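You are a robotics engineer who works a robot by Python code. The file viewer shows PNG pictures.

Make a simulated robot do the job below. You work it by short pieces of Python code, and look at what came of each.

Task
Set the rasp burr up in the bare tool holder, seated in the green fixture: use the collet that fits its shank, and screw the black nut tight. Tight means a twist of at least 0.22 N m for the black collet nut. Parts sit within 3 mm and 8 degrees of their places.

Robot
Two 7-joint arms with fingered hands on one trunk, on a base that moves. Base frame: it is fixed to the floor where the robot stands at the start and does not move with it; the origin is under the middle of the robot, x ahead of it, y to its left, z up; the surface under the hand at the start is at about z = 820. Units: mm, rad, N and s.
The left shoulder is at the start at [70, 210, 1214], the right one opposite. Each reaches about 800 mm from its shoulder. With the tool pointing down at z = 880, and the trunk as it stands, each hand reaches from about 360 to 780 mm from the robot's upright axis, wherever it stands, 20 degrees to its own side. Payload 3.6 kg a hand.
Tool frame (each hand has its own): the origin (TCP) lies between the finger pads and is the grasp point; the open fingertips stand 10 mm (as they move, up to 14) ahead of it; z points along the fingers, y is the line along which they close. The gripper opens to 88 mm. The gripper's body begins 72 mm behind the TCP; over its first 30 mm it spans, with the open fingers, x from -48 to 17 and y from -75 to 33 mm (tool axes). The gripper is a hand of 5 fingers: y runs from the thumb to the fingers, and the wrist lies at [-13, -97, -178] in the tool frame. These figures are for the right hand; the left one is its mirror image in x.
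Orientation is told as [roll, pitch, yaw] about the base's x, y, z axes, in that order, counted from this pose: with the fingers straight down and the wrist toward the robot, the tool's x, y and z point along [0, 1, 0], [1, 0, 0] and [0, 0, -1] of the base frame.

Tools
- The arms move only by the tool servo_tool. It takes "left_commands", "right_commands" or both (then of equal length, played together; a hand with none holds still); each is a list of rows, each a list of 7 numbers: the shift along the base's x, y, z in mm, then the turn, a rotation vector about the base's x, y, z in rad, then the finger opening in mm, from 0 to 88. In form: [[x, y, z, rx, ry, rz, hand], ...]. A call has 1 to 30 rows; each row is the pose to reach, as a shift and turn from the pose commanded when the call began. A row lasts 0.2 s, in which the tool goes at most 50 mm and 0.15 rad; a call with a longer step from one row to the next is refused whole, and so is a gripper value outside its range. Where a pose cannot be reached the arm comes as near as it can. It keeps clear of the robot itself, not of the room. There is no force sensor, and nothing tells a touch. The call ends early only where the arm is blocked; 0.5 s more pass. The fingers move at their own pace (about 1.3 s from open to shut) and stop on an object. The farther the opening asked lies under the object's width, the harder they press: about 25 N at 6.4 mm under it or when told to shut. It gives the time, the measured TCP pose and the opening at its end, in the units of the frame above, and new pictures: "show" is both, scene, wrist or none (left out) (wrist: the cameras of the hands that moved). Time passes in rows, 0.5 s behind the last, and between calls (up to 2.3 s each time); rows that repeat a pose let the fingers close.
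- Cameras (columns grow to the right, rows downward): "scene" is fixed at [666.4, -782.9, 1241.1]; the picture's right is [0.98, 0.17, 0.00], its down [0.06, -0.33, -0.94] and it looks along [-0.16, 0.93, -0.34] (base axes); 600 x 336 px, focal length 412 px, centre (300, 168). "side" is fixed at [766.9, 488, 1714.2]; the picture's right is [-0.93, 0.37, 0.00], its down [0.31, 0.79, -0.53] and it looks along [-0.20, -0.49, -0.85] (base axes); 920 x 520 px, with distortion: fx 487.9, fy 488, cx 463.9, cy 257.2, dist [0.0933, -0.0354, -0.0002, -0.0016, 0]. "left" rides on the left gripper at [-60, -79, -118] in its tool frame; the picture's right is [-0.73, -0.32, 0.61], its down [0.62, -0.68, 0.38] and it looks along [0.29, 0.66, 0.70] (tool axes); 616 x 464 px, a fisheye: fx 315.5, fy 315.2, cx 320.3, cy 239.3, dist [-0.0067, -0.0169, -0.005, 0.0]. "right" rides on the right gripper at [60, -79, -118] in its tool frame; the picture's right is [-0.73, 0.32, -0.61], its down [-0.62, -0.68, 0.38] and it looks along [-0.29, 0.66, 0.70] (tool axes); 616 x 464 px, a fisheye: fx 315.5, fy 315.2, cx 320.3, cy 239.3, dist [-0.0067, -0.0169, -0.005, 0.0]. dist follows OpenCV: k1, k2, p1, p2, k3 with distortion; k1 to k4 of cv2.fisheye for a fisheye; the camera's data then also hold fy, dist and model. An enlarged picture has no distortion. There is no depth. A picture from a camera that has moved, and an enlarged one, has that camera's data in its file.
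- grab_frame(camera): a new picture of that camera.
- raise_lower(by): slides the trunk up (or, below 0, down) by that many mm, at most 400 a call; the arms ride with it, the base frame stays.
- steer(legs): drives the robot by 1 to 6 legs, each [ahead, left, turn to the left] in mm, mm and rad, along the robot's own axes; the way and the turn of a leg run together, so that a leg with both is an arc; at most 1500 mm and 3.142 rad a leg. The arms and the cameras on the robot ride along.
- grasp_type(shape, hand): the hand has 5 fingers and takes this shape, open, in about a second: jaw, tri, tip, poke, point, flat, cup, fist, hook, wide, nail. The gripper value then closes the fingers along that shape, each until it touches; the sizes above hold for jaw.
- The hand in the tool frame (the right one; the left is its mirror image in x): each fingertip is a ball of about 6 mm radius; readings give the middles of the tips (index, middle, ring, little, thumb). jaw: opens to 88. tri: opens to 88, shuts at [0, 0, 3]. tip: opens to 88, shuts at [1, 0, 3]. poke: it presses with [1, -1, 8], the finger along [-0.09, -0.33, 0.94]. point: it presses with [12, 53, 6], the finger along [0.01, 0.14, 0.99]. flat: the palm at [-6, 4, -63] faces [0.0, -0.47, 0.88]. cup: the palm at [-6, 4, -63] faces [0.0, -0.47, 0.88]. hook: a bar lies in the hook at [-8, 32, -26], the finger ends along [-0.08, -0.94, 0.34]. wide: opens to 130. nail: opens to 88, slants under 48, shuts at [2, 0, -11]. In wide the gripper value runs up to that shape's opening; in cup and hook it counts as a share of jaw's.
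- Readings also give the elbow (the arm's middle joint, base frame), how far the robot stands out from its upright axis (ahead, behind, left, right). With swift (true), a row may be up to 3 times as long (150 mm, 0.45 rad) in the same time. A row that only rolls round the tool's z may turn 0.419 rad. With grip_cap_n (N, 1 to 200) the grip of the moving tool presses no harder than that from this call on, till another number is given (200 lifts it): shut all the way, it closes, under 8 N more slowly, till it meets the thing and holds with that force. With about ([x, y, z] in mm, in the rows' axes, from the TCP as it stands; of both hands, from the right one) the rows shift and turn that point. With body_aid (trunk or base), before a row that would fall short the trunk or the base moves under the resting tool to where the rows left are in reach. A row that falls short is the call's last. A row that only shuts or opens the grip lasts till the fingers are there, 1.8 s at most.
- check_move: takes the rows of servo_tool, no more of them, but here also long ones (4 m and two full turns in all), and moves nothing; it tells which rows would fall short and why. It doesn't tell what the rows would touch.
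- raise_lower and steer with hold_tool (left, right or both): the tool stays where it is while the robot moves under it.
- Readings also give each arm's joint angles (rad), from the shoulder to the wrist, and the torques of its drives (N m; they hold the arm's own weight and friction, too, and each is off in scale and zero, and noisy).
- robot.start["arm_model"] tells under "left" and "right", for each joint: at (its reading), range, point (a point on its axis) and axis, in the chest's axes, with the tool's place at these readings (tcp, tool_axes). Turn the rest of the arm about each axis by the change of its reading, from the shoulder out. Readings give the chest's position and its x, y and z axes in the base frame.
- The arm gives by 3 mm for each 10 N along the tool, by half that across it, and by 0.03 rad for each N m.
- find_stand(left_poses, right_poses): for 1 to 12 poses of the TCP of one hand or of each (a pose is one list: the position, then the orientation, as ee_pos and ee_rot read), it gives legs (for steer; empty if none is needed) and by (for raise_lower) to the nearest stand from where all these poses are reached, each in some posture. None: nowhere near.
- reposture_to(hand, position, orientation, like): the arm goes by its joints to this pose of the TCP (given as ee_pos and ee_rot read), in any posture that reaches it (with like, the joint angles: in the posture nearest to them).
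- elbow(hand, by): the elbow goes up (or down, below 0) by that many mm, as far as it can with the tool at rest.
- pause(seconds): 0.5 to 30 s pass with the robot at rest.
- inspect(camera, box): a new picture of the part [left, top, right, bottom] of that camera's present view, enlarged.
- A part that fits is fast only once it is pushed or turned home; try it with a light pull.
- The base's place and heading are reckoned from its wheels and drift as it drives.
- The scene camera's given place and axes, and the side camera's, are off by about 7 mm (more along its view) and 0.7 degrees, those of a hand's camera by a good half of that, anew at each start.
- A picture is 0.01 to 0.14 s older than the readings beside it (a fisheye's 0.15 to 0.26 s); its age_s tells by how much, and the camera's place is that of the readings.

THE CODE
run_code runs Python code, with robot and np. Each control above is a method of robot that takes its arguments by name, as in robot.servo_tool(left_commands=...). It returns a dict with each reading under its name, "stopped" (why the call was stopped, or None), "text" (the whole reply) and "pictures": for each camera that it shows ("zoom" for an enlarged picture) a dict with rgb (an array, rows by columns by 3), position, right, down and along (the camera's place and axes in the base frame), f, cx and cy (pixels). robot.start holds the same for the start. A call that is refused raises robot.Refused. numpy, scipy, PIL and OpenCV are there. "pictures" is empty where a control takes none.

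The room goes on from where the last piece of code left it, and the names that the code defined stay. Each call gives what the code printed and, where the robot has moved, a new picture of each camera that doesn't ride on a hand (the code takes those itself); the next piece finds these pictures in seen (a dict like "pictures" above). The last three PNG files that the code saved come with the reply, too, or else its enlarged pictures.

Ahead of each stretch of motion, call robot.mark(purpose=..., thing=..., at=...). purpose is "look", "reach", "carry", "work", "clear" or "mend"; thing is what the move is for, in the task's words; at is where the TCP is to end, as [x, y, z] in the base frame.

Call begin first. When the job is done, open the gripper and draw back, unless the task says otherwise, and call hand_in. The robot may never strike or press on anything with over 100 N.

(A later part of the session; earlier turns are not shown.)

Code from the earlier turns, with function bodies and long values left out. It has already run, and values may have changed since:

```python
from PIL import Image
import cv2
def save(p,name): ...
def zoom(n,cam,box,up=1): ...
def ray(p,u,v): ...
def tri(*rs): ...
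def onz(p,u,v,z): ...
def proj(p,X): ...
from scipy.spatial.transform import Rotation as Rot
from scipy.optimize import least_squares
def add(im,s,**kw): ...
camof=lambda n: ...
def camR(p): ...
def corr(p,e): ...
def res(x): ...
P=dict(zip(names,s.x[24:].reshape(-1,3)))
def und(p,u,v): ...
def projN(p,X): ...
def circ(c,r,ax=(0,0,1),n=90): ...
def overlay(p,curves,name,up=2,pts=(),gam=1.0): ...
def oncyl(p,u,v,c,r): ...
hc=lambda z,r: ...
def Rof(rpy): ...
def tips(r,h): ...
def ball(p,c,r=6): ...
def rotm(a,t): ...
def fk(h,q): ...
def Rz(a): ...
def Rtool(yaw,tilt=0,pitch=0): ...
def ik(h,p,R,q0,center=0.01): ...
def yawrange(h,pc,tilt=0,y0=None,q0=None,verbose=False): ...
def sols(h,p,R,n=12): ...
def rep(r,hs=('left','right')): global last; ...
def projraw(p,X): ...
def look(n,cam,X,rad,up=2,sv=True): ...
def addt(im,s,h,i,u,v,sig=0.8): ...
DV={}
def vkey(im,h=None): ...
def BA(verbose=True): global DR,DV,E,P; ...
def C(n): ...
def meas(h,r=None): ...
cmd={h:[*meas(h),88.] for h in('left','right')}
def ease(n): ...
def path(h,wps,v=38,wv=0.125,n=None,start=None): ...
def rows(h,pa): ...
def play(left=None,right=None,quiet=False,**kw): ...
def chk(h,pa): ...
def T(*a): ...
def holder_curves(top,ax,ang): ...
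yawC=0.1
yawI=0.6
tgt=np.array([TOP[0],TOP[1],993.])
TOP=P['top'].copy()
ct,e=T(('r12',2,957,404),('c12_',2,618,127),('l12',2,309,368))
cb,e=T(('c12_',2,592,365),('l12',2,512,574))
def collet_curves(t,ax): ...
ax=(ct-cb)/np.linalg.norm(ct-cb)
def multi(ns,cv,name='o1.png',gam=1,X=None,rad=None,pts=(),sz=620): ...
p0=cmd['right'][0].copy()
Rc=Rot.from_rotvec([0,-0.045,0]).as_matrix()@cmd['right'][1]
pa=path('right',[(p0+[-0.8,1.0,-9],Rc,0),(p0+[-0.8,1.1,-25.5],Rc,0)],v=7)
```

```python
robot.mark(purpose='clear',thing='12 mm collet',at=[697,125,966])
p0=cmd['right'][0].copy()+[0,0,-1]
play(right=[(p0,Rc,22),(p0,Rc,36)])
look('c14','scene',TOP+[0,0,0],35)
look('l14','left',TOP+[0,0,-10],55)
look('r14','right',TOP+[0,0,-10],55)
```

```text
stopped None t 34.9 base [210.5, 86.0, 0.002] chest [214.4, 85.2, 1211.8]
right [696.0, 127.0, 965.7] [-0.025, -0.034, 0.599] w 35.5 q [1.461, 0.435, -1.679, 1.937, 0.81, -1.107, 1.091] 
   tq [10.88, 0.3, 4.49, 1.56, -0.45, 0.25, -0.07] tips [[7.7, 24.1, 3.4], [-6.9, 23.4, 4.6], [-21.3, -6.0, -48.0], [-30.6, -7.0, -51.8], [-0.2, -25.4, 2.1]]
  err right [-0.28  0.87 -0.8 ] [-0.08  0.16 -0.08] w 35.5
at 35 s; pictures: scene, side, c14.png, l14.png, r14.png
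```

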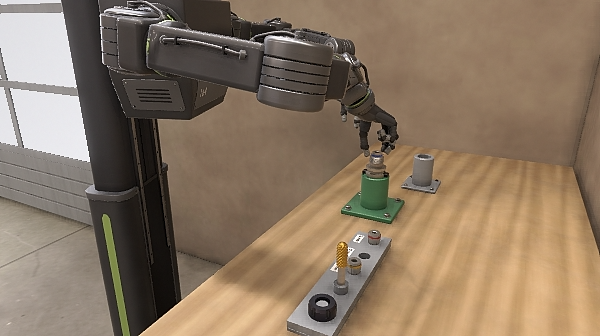

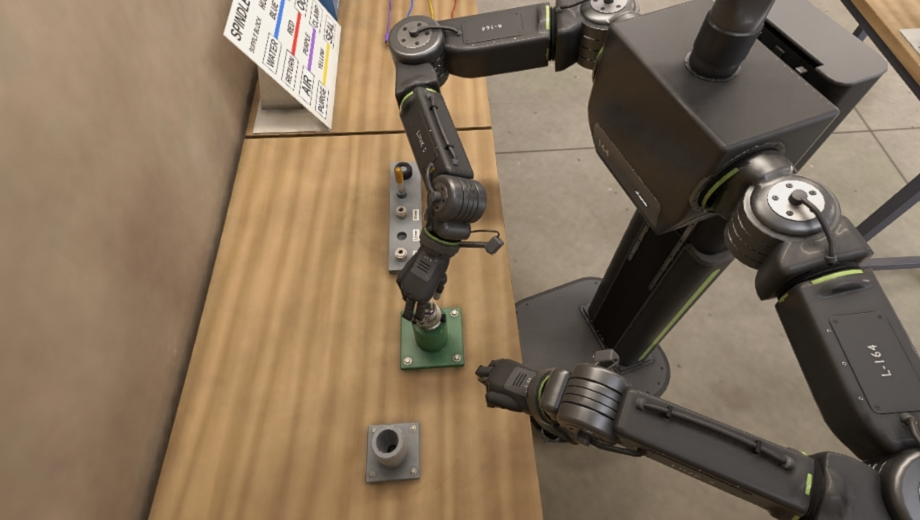

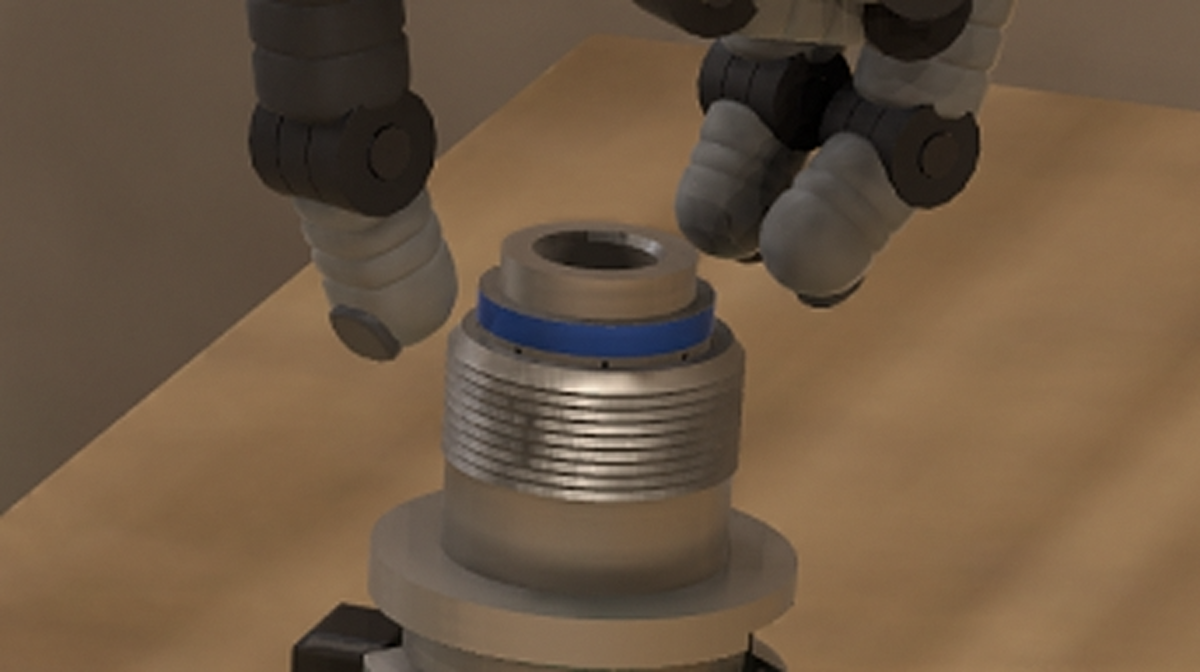

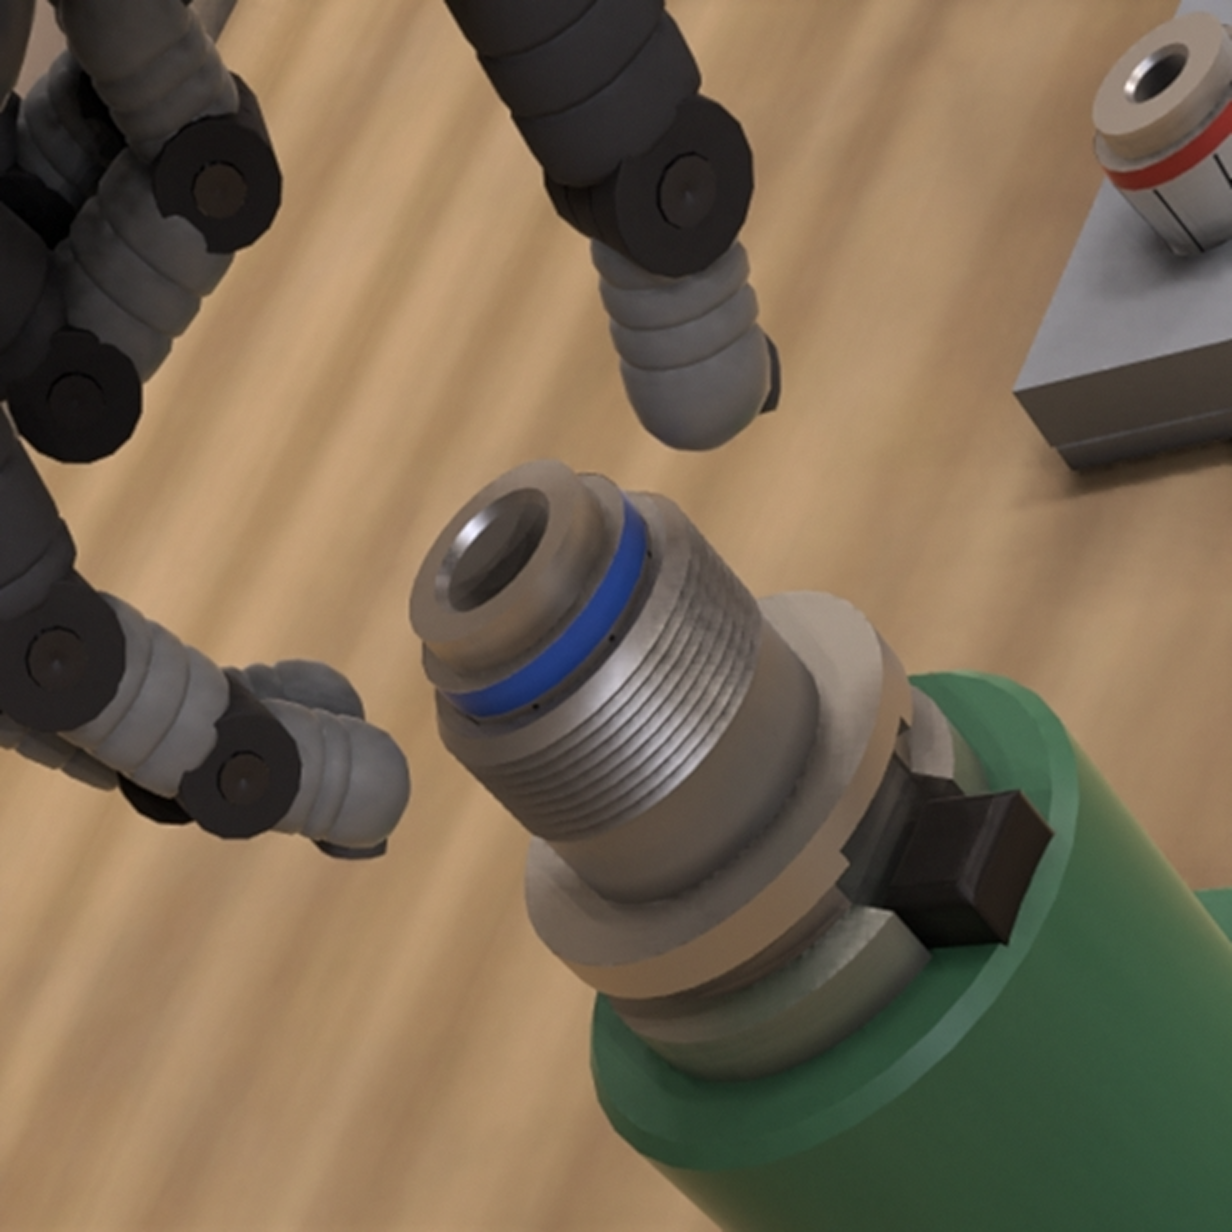

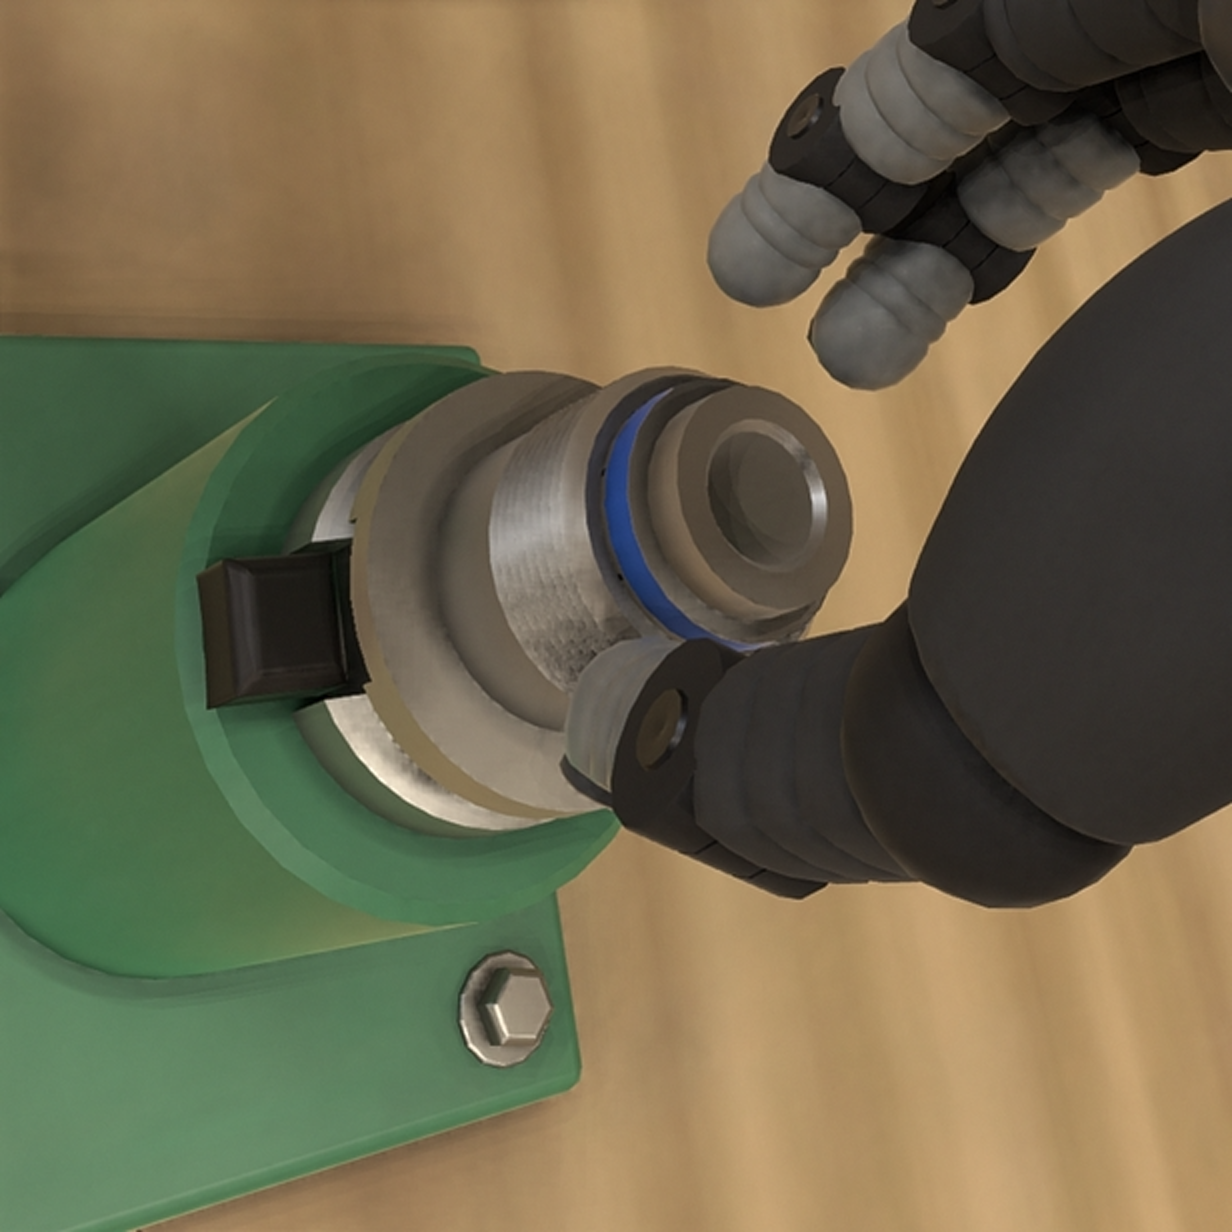

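```python
add('c14',2,ctop=(598,249));add('l14',2,ctop=(491,550),c8=(1157,73),rackA=(1014,392));add('r14',2,ctop=(766,495),b1=(518,1005),keyN=(286,620))
addt('r14',2,'right',0,762,254,0.5);addt('r14',2,'right',1,864,335,0.5);addt('l14',2,'right',4,695,383,0.5);addt('l14',2,'right',0,350,783,0.5);addt('c14',2,'right',1,815,241,0.5);addt('c14',2,'right',0,727,206,0.5)
BA(False);tp=P['tip'].copy();print(tp,P['ctop'],P['top'])
yawB=0.3
tgt=np.array([tp[0],tp[1],901.])
robot.mark(purpose='reach',thing='rasp burr',at=tgt.tolist())
p0=cmd['right'][0].copy()
pa=path('right',[(p0+[-1,-4,24],Rtool(0.6),36),(np.array([675,-40,1000]),Rtool(0.47),36),(tgt+[3,18,62],Rtool(yawB),36),(tgt+[0,0,36],Rtool(yawB),36)],v=34)
pa+=path('right',[(tgt,Rtool(yawB),34)],v=13,start=pa[-1])
chk('right',pa)
play(right=pa)
look('r15','right',tp-[0,0,35],60)
look('c15','scene',tp-[0,0,30],55)
```

```text
[ 643.78 -223.9   926.19] [696.85 125.37 963.38] [697.08 125.03 954.33]
every row is in reach
right fingertips at the last pose, as now bent (base frame): [[664.0, -209.0, 898.0], [669.0, -223.0, 897.0], [644.0, -246.0, 949.0], [646.0, -255.0, 953.0], [620.0, -231.0, 899.0]]
stopped None t 39.3 base [210.5, 86.0, 0.002] chest [212.1, 85.2, 1214.6]
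right [642.1, -224.6, 898.6] [0.0, -0.004, 0.3] w 34.1 q [1.288, 1.473, -1.765, 2.155, 0.817, -0.644, 0.737] 
   tq [4.94, 1.99, 3.68, 1.87, -0.34, 0.38, -0.04] tips [[7.8, 22.8, 2.7], [-7.3, 22.4, 3.8], [-20.7, -5.9, -45.8], [-30.6, -7.0, -51.8], [0.6, -23.9, 1.7]]
  err right [-1.68 -0.7  -2.4 ] [ 0.07 -0.22 -0.  ] w 34.1
at 39 s; pictures: scene, side, r15.png, c15.png
```

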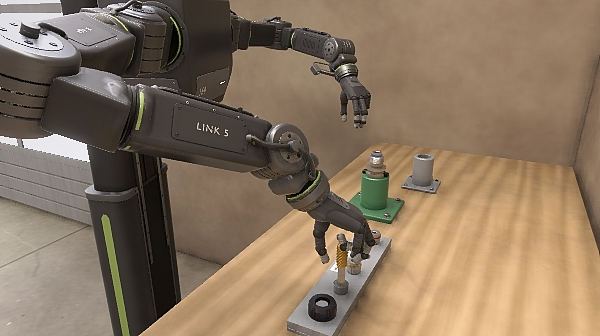

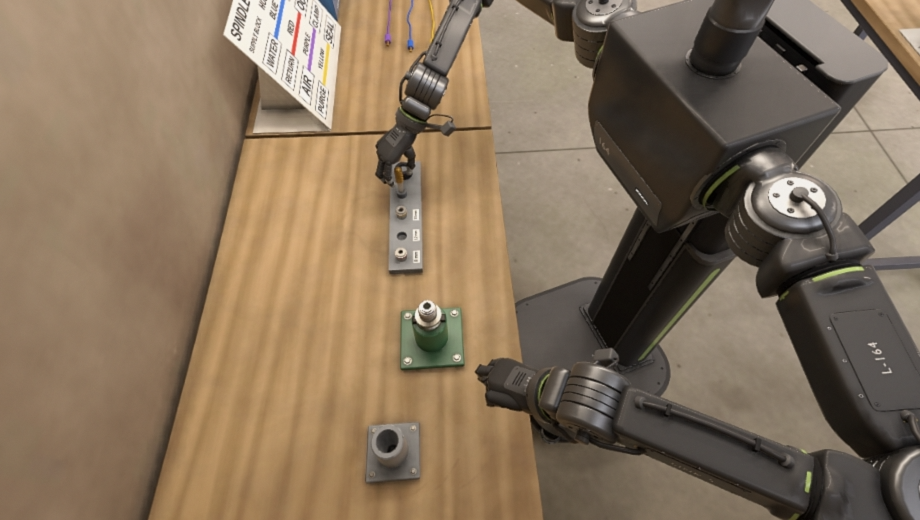

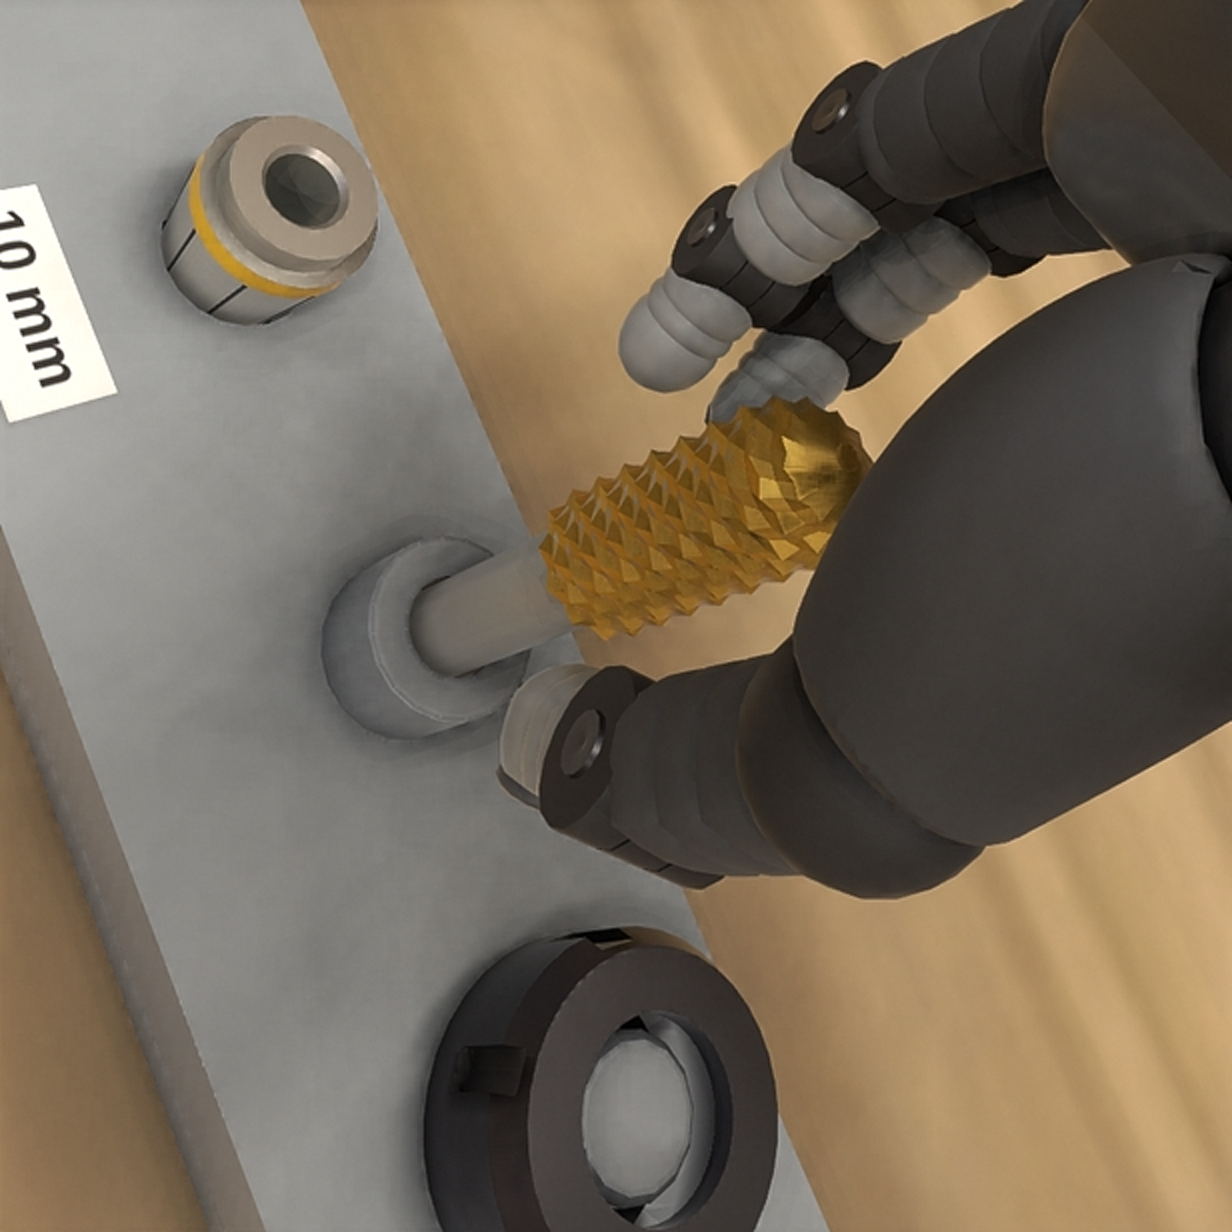

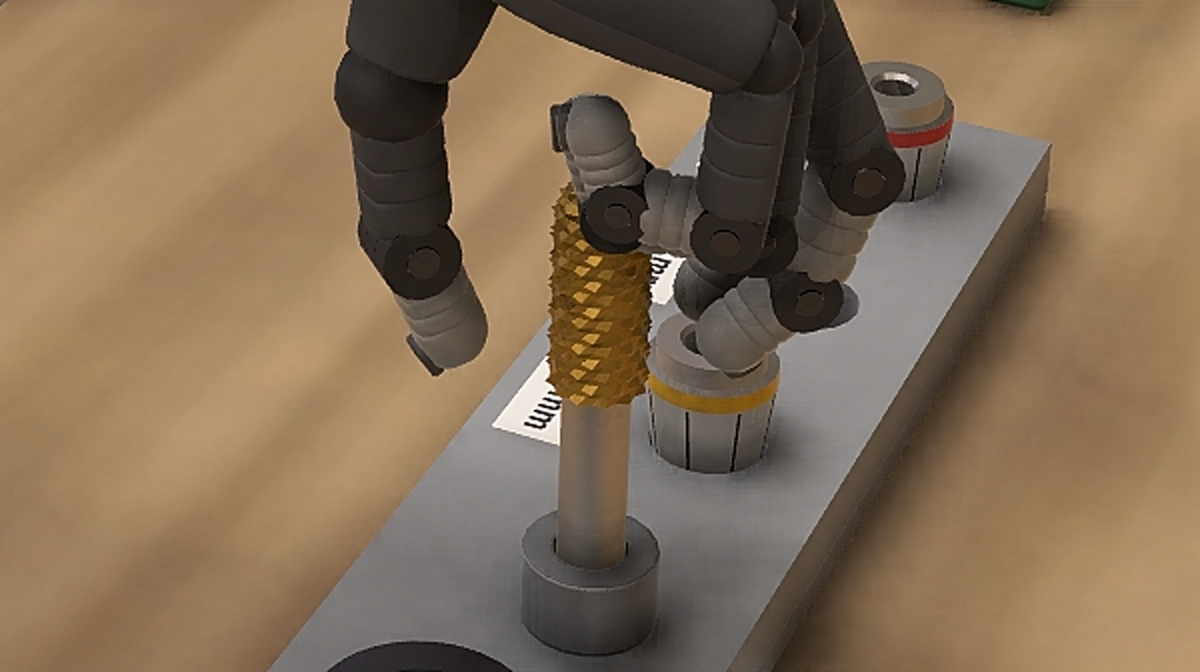

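```python
add('r15',2,c10=(305,187),nut=(658,1119));addt('r15',2,'right',0,668,342,0.5)
addt('c15',2,'right',4,452,335,0.5);addt('c15',2,'right',1,731,338,0.5);add('c15',2,c8=(895,84),rackA=(1051,144))
BA(False);tp=P['tip'].copy();k=('right',last['clock']);p,R=meas('right');pt=p+DV[k][:3];print(tp,pt,DV[k],P['nut'])
cvb=[circ([tp[0],tp[1],z],r) for z,r in[(851,6),(865,6),(880,6),(886,8.7),(916,8.7),(851,11.5)]]
multi(['r15','c15'],cvb,X=tp-[0,0,40],rad=50,sz=900)
```

```text
[ 643.56 -224.09  926.08] [ 642.01 -224.56  898.87] [-0.09  0.04  0.27 -0.    0.    0.  ] [ 620.67 -281.91  858.22]
at 39 s; pictures: o1.png
```

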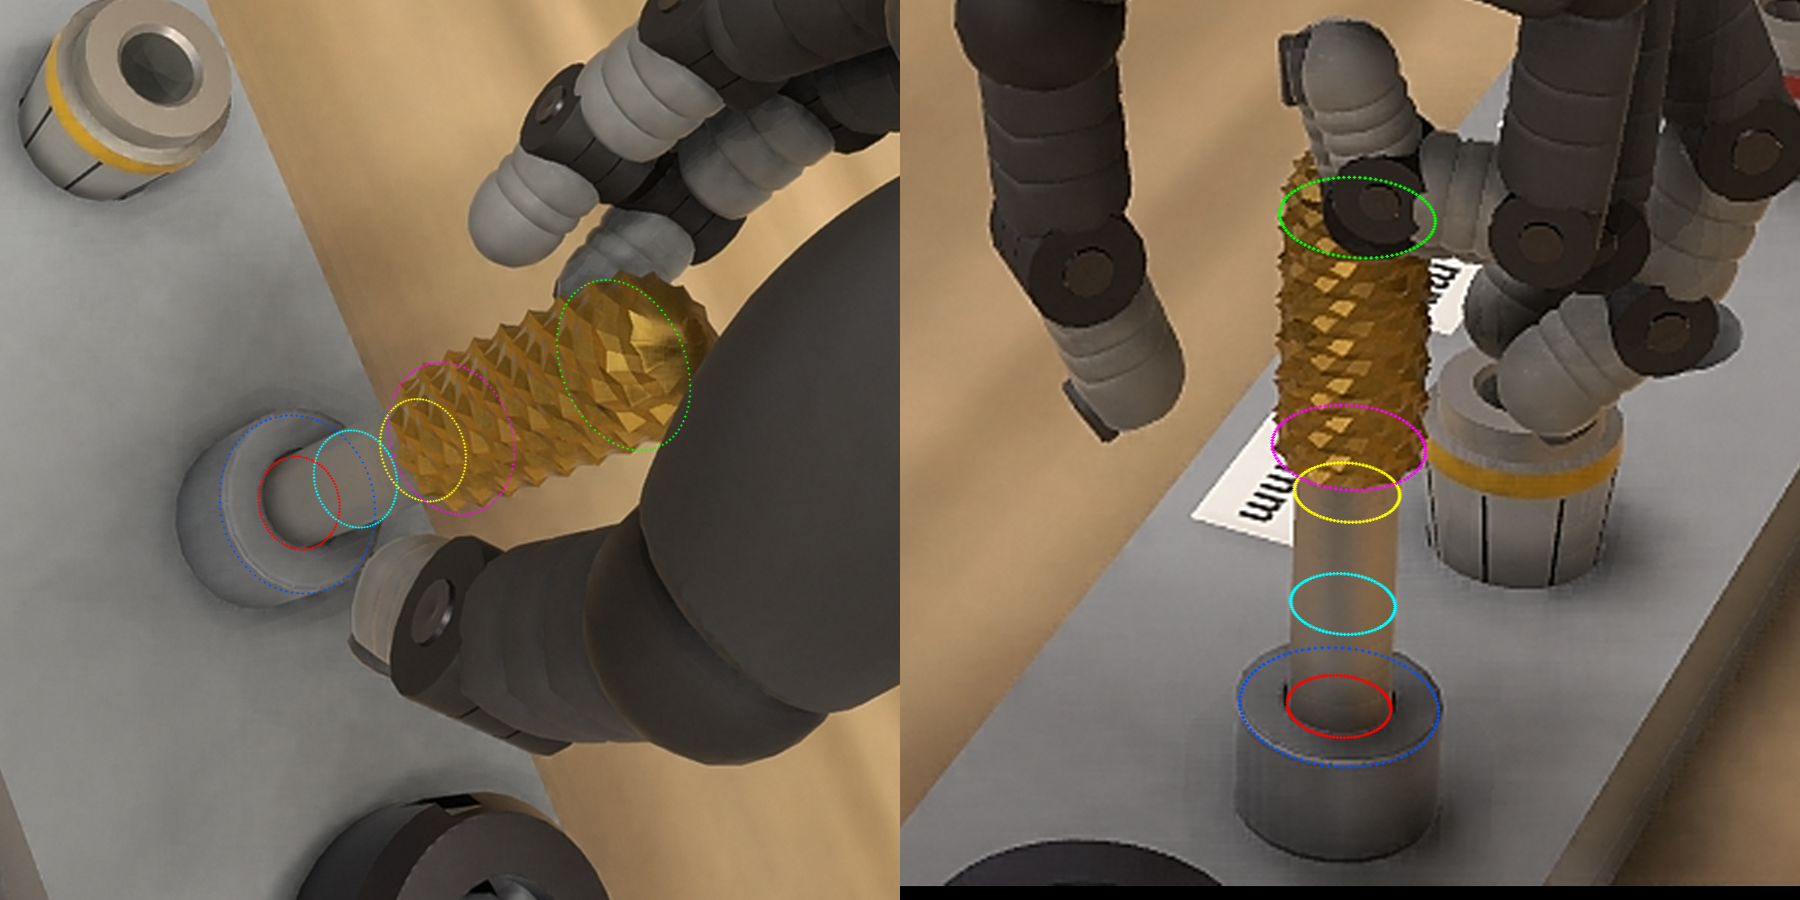

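```python
tgt=cmd['right'][0]+[1.3,0.6,2.0]
play(right=[(tgt,Rtool(yawB),25),(tgt,Rtool(yawB),0)],grip_cap_n=12)
look('r16','right',tp-[0,0,35],60,sv=False)
look('c16','scene',tp-[0,0,30],55,sv=False)
multi(['r16','c16'],cvb,X=tp-[0,0,40],rad=50,sz=900)
```

```text
stopped None t 40.8 base [210.6, 86.0, 0.002] chest [212.2, 85.1, 1214.6]
right [643.5, -223.5, 900.7] [0.0, -0.004, 0.3] w 9.3 q [1.292, 1.468, -1.761, 2.154, 0.826, -0.651, 0.731] 
   tq [5.0, 2.19, 3.73, 2.02, -0.3, 0.35, -0.03] tips [[8.1, 7.0, 3.1], [-7.6, 10.0, 4.5], [-21.6, -6.6, -49.2], [-30.2, -7.0, -54.7], [0.7, -13.5, 3.6]]
  err right [-1.58 -0.2  -2.3 ] [ 0.07 -0.22  0.  ] w 9.3
at 41 s; pictures: scene, side, o1.png
```

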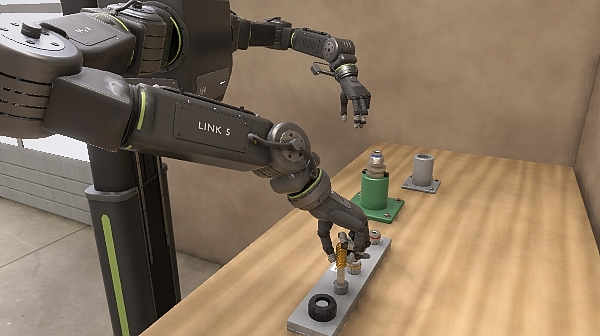

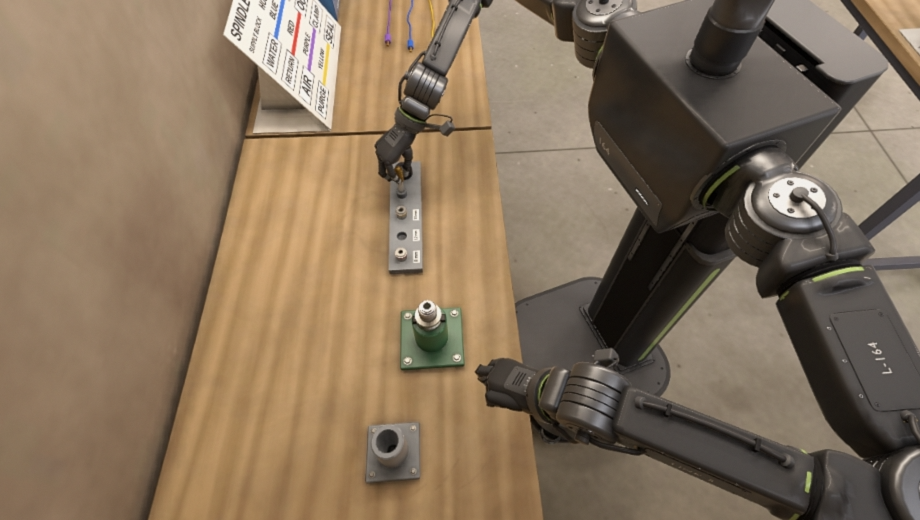

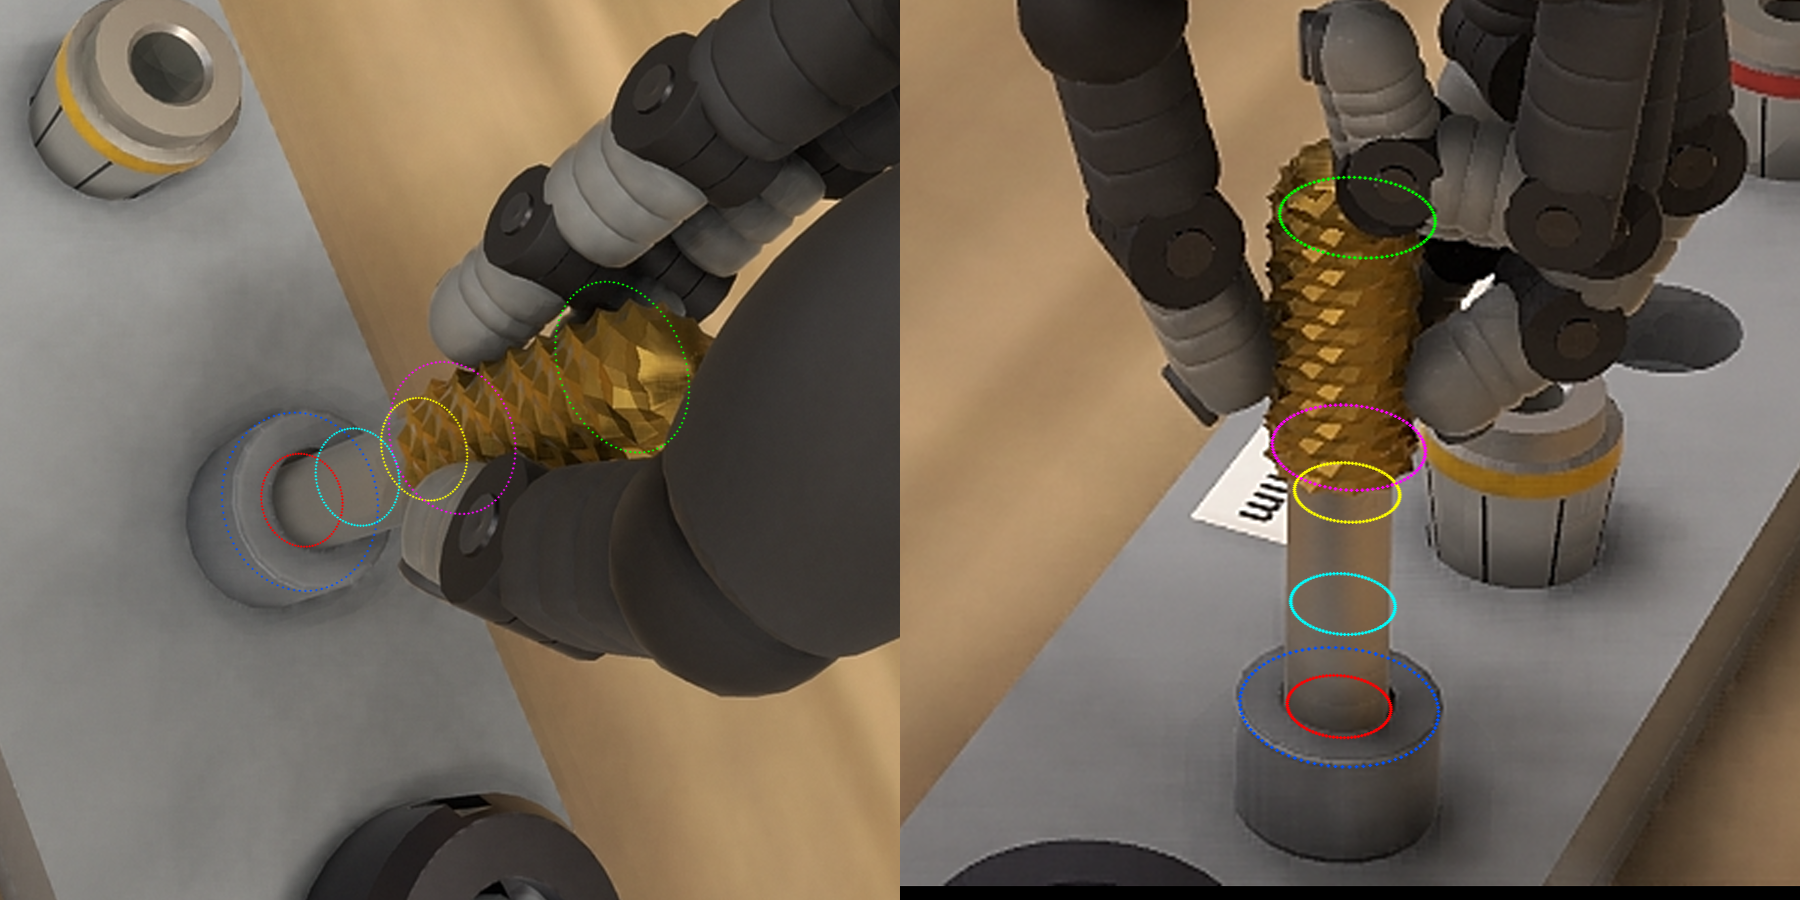

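```python
CT=P['ctop'].copy()
robot.mark(purpose='carry',thing='rasp burr',at=[float(CT[0]),float(CT[1]),1002])
p0=cmd['right'][0].copy()
tgt=np.array([CT[0],CT[1],1053.])
pa=path('right',[(p0+[0,0,38],Rtool(yawB),0)],v=12,n=4)
pa+=path('right',[(p0+[3,20,100],Rtool(yawB+0.03),0),(np.array([678,0,1066]),Rtool(0.5),0),(tgt+[-2,-15,8],Rtool(yawI),0),(tgt,Rtool(yawI),0)],v=34,start=pa[-1])
chk('right',pa)
play(right=pa)
look('r17','right',CT+[0,0,20],80)
look('c17','scene',CT+[0,0,45],70)
look('l17','left',CT+[0,0,25],90)
```

```text
every row is in reach
right fingertips at the last pose, as now bent (base frame): [[698.0, 136.0, 1050.0], [709.0, 125.0, 1049.0], [704.0, 105.0, 1102.0], [708.0, 97.0, 1107.0], [685.0, 117.0, 1050.0]]
stopped None t 45.5 base [210.5, 86.0, 0.002] chest [213.8, 86.4, 1213.7]
right [697.0, 125.8, 1054.7] [-0.002, 0.002, 0.598] w 8.4 q [1.639, 0.442, -1.58, 1.937, 1.1, -1.183, 1.009] 
   tq [11.08, 0.86, 5.05, 0.51, -0.55, 0.36, 0.0] tips [[6.5, 5.7, 2.5], [-9.2, 8.6, 2.8], [-20.0, -3.7, -55.4], [-30.9, -4.0, -58.6], [-0.1, -12.5, 1.7]]
  err right [0.23 0.54 1.7 ] [-0.16  0.03 -0.11] w 8.4
at 45 s; pictures: scene, side, r17.png, c17.png, l17.png
```

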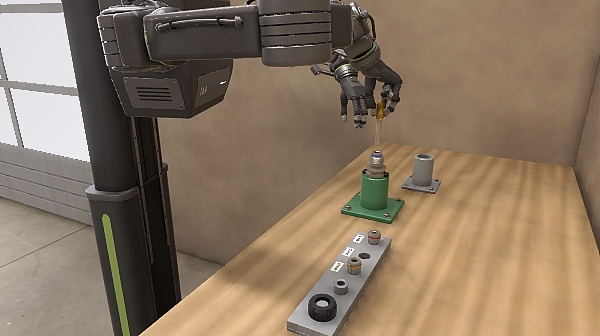

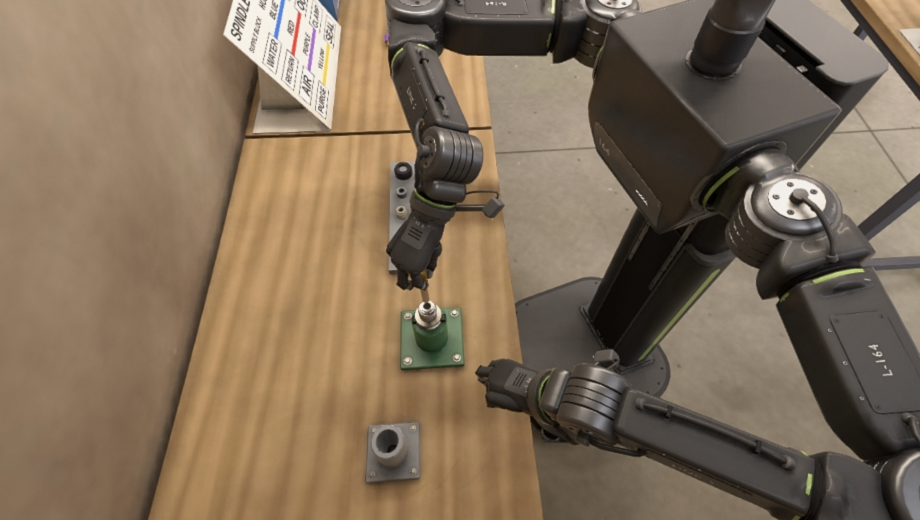

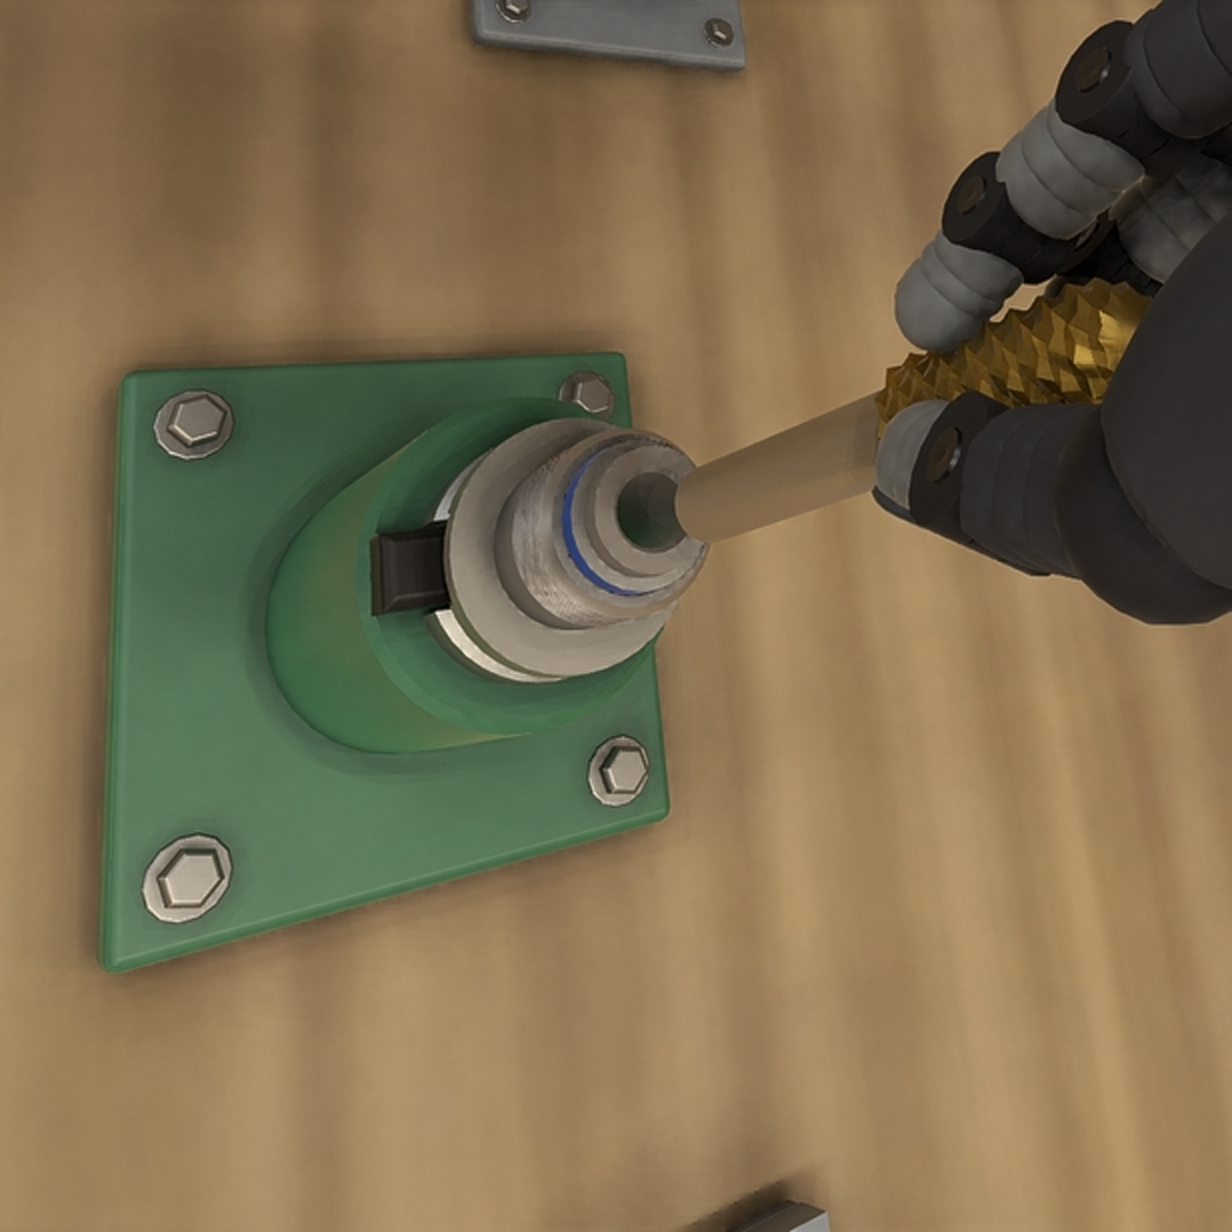

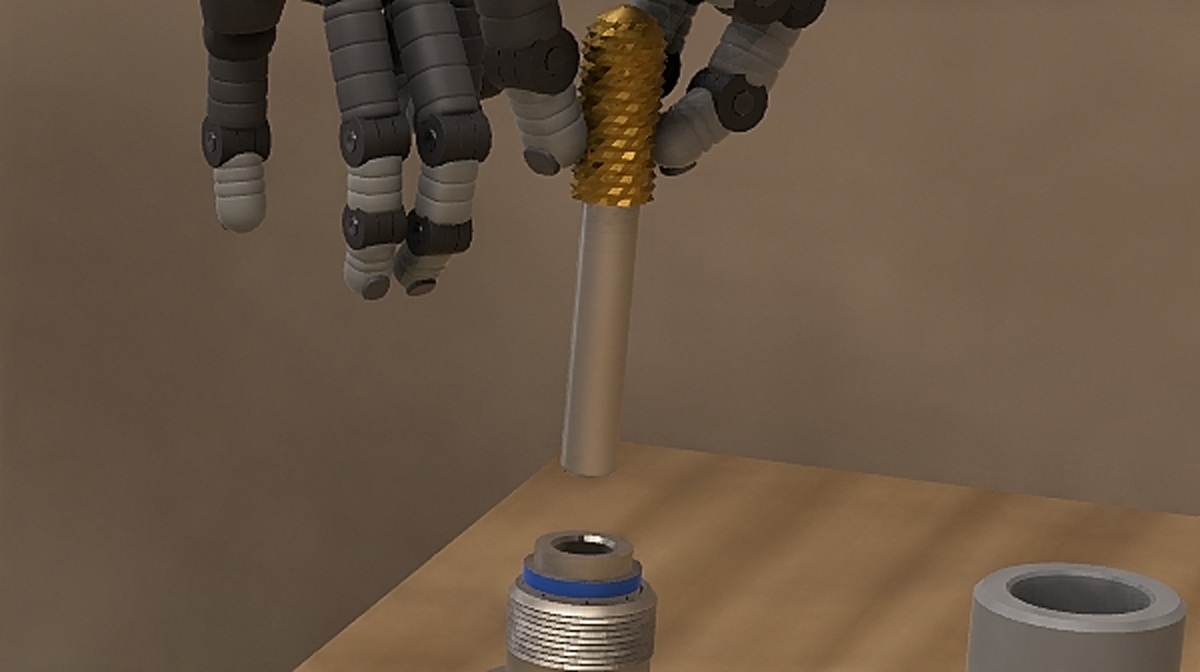

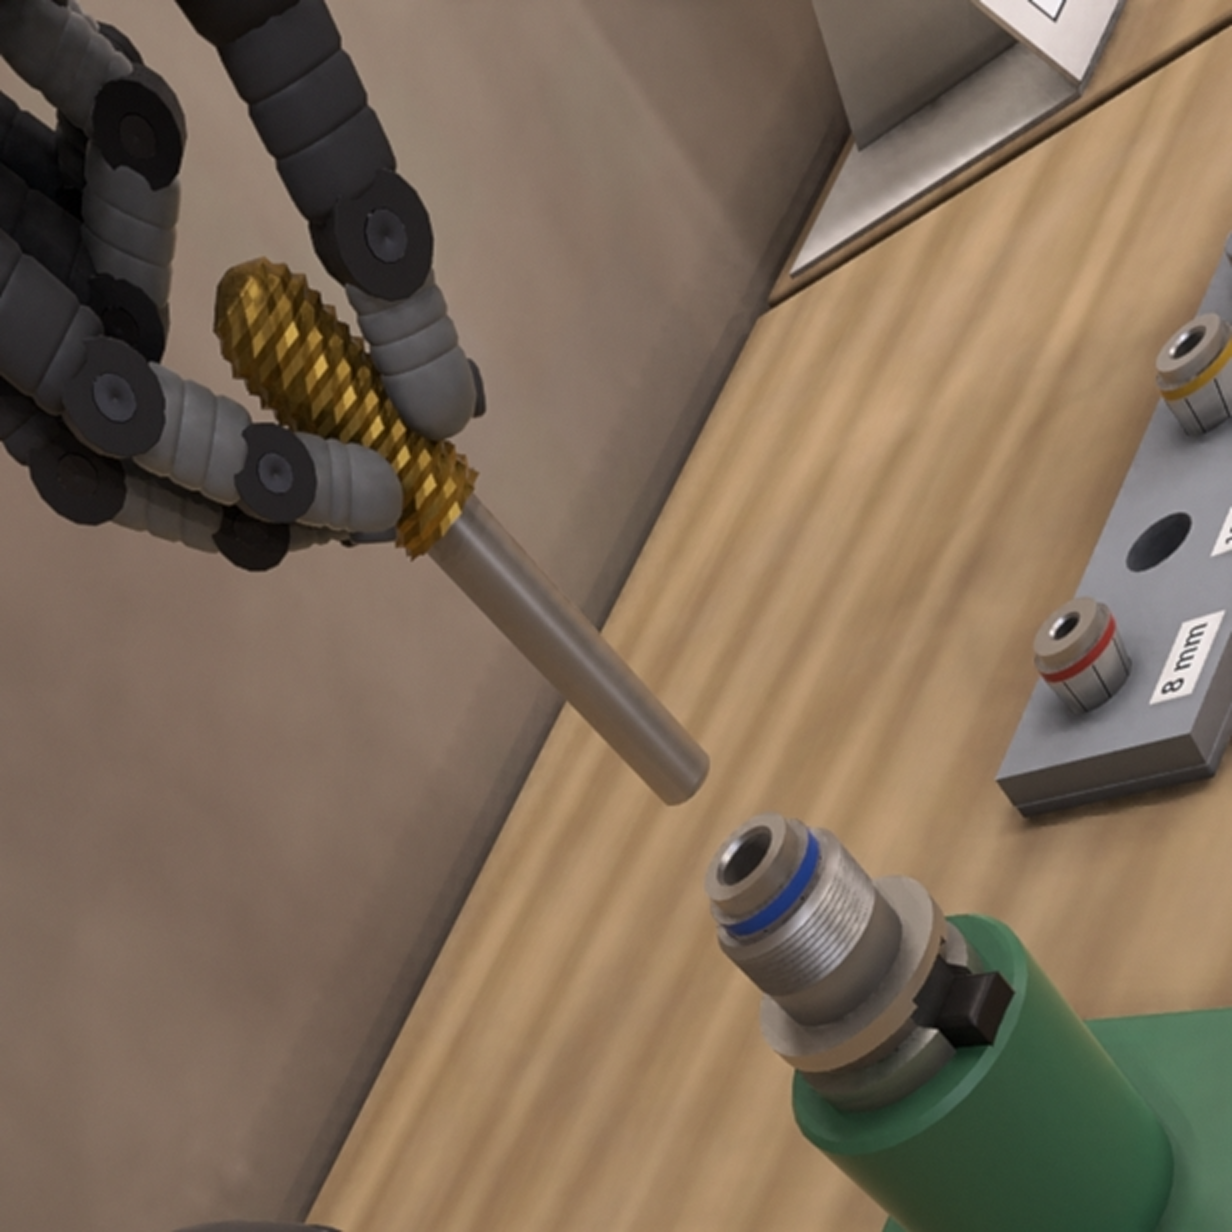

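```python
from scipy.ndimage import map_coordinates,gaussian_filter
add('r17',2,b4=(195,419),b2=(191,878),b1=(625,768),keyN=(414,570),h3=(720,32),ctop=(650,510))
add('l17',2,ctop=(744,856),c8=(1065,626),c10=(1186,342),rackA=(997,781),rackB=(1190,734));add('c17',2,ctop=(584,544))
BA(False);CT=P['ctop'].copy();print(CT)
def edge_search(p,uv,nrm,w):
    img=gaussian_filter(p['rgb'].astype(float),(0.8,0.8,0));t=np.arange(-w,w+.01,.25)
    pts=uv[:,None,:]+t[None,:,None]*nrm[:,None,:]
    v=np.stack([map_coordinates(img[...,c],[pts[...,1],pts[...,0]],order=1,mode='nearest') for c in range(3)],-1)
    return t,np.linalg.norm(np.gradient(v,axis=1),axis=-1),pts
def sil(p,b,ax,r,ds,s):
    c=b+np.outer(ds,ax);v=c-p['position'];v=v-np.outer(v@ax,ax);D=np.linalg.norm(v,axis=1)[:,None];v/=D;n=np.cross(ax,v)
    return c+r*(s*n*np.sqrt(1-(r/D)**2)-v*r/D)
def fitcyl(views,b,ax,r,wmm=(1.5,0.7)):
    z0=b[2]
    for wm in wmm:
        data=[]
        for n,(d0,d1) in views.items():
            p=C(n)
            for s in(-1,1):
                X=sil(p,b,ax,r,np.linspace(d0,d1,24),s);uv=projN(p,X);tg=uv[-1]-uv[0];tg/=np.linalg.norm(tg);nr=np.tile([-tg[1],tg[0]],(len(uv),1))
                sc=p['f']/((X.mean(0)-p['position'])@p['along'])
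                t,g,pts=edge_search(p,uv,nr,wm*sc);i=g.argmax(1)
                for j in range(len(uv)): data.append((n,*ray(p,*pts[j,i[j]])))
        O=np.array([d[1] for d in data]);D=np.array([d[2] for d in data])
        def f(x):
            bb=np.array([x[0],x[1],z0]);a=np.array([x[2],x[3],1]);a/=np.linalg.norm(a);n=np.cross(D,a);n/=np.linalg.norm(n,axis=1)[:,None]
            return np.abs(((O-bb)*n).sum(1))-r
        s=least_squares(f,[b[0],b[1],ax[0]/ax[2],ax[1]/ax[2]],loss='soft_l1',f_scale=0.15)
        b=np.array([s.x[0],s.x[1],z0]);ax=np.array([s.x[2],s.x[3],1]);ax/=np.linalg.norm(ax)
    print('resid',s.fun.reshape(-1,24).mean(1),'sd',s.fun.reshape(-1,24).std(1))
    return b,ax
b,e=T(('c17',2,588,468),('l17',2,686,779));t_,e2=T(('c17',2,611,206),('l17',2,449,530));print(b,e,t_,e2)
b,ax=fitcyl({'r17':(3,48),'c17':(3,52),'l17':(3,52)},b,(t_-b)/np.linalg.norm(t_-b),6)
print(b,ax*100,b-CT)
def burr_curves(b,ax): return [circ(b+ax*d,r,ax) for d,r in[(0,6),(30,6),(58,6),(60,8.7),(91,8.7),(100,1.5)]]
multi(['r17','c17','l17'],burr_curves(b,ax)+[circ(CT,7.2),circ(CT,10.3)],X=CT+[0,0,50],rad=72)
```

```text
[696.65 125.44 963.31]
[696.57 122.52 981.37] [0.2, 0.2] [ 697.8   123.11 1038.25] [0.2, 0.2]
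resid [-0.07 -0.05 -0.13 -0.18 -0.1  -0.1 ] sd [0.17 0.04 0.12 0.15 0.13 0.12]
[696.38 123.03 981.37] [ 2.15 -1.44 99.97] [-0.27 -2.42 18.07]
at 45 s; pictures: o1.png
```

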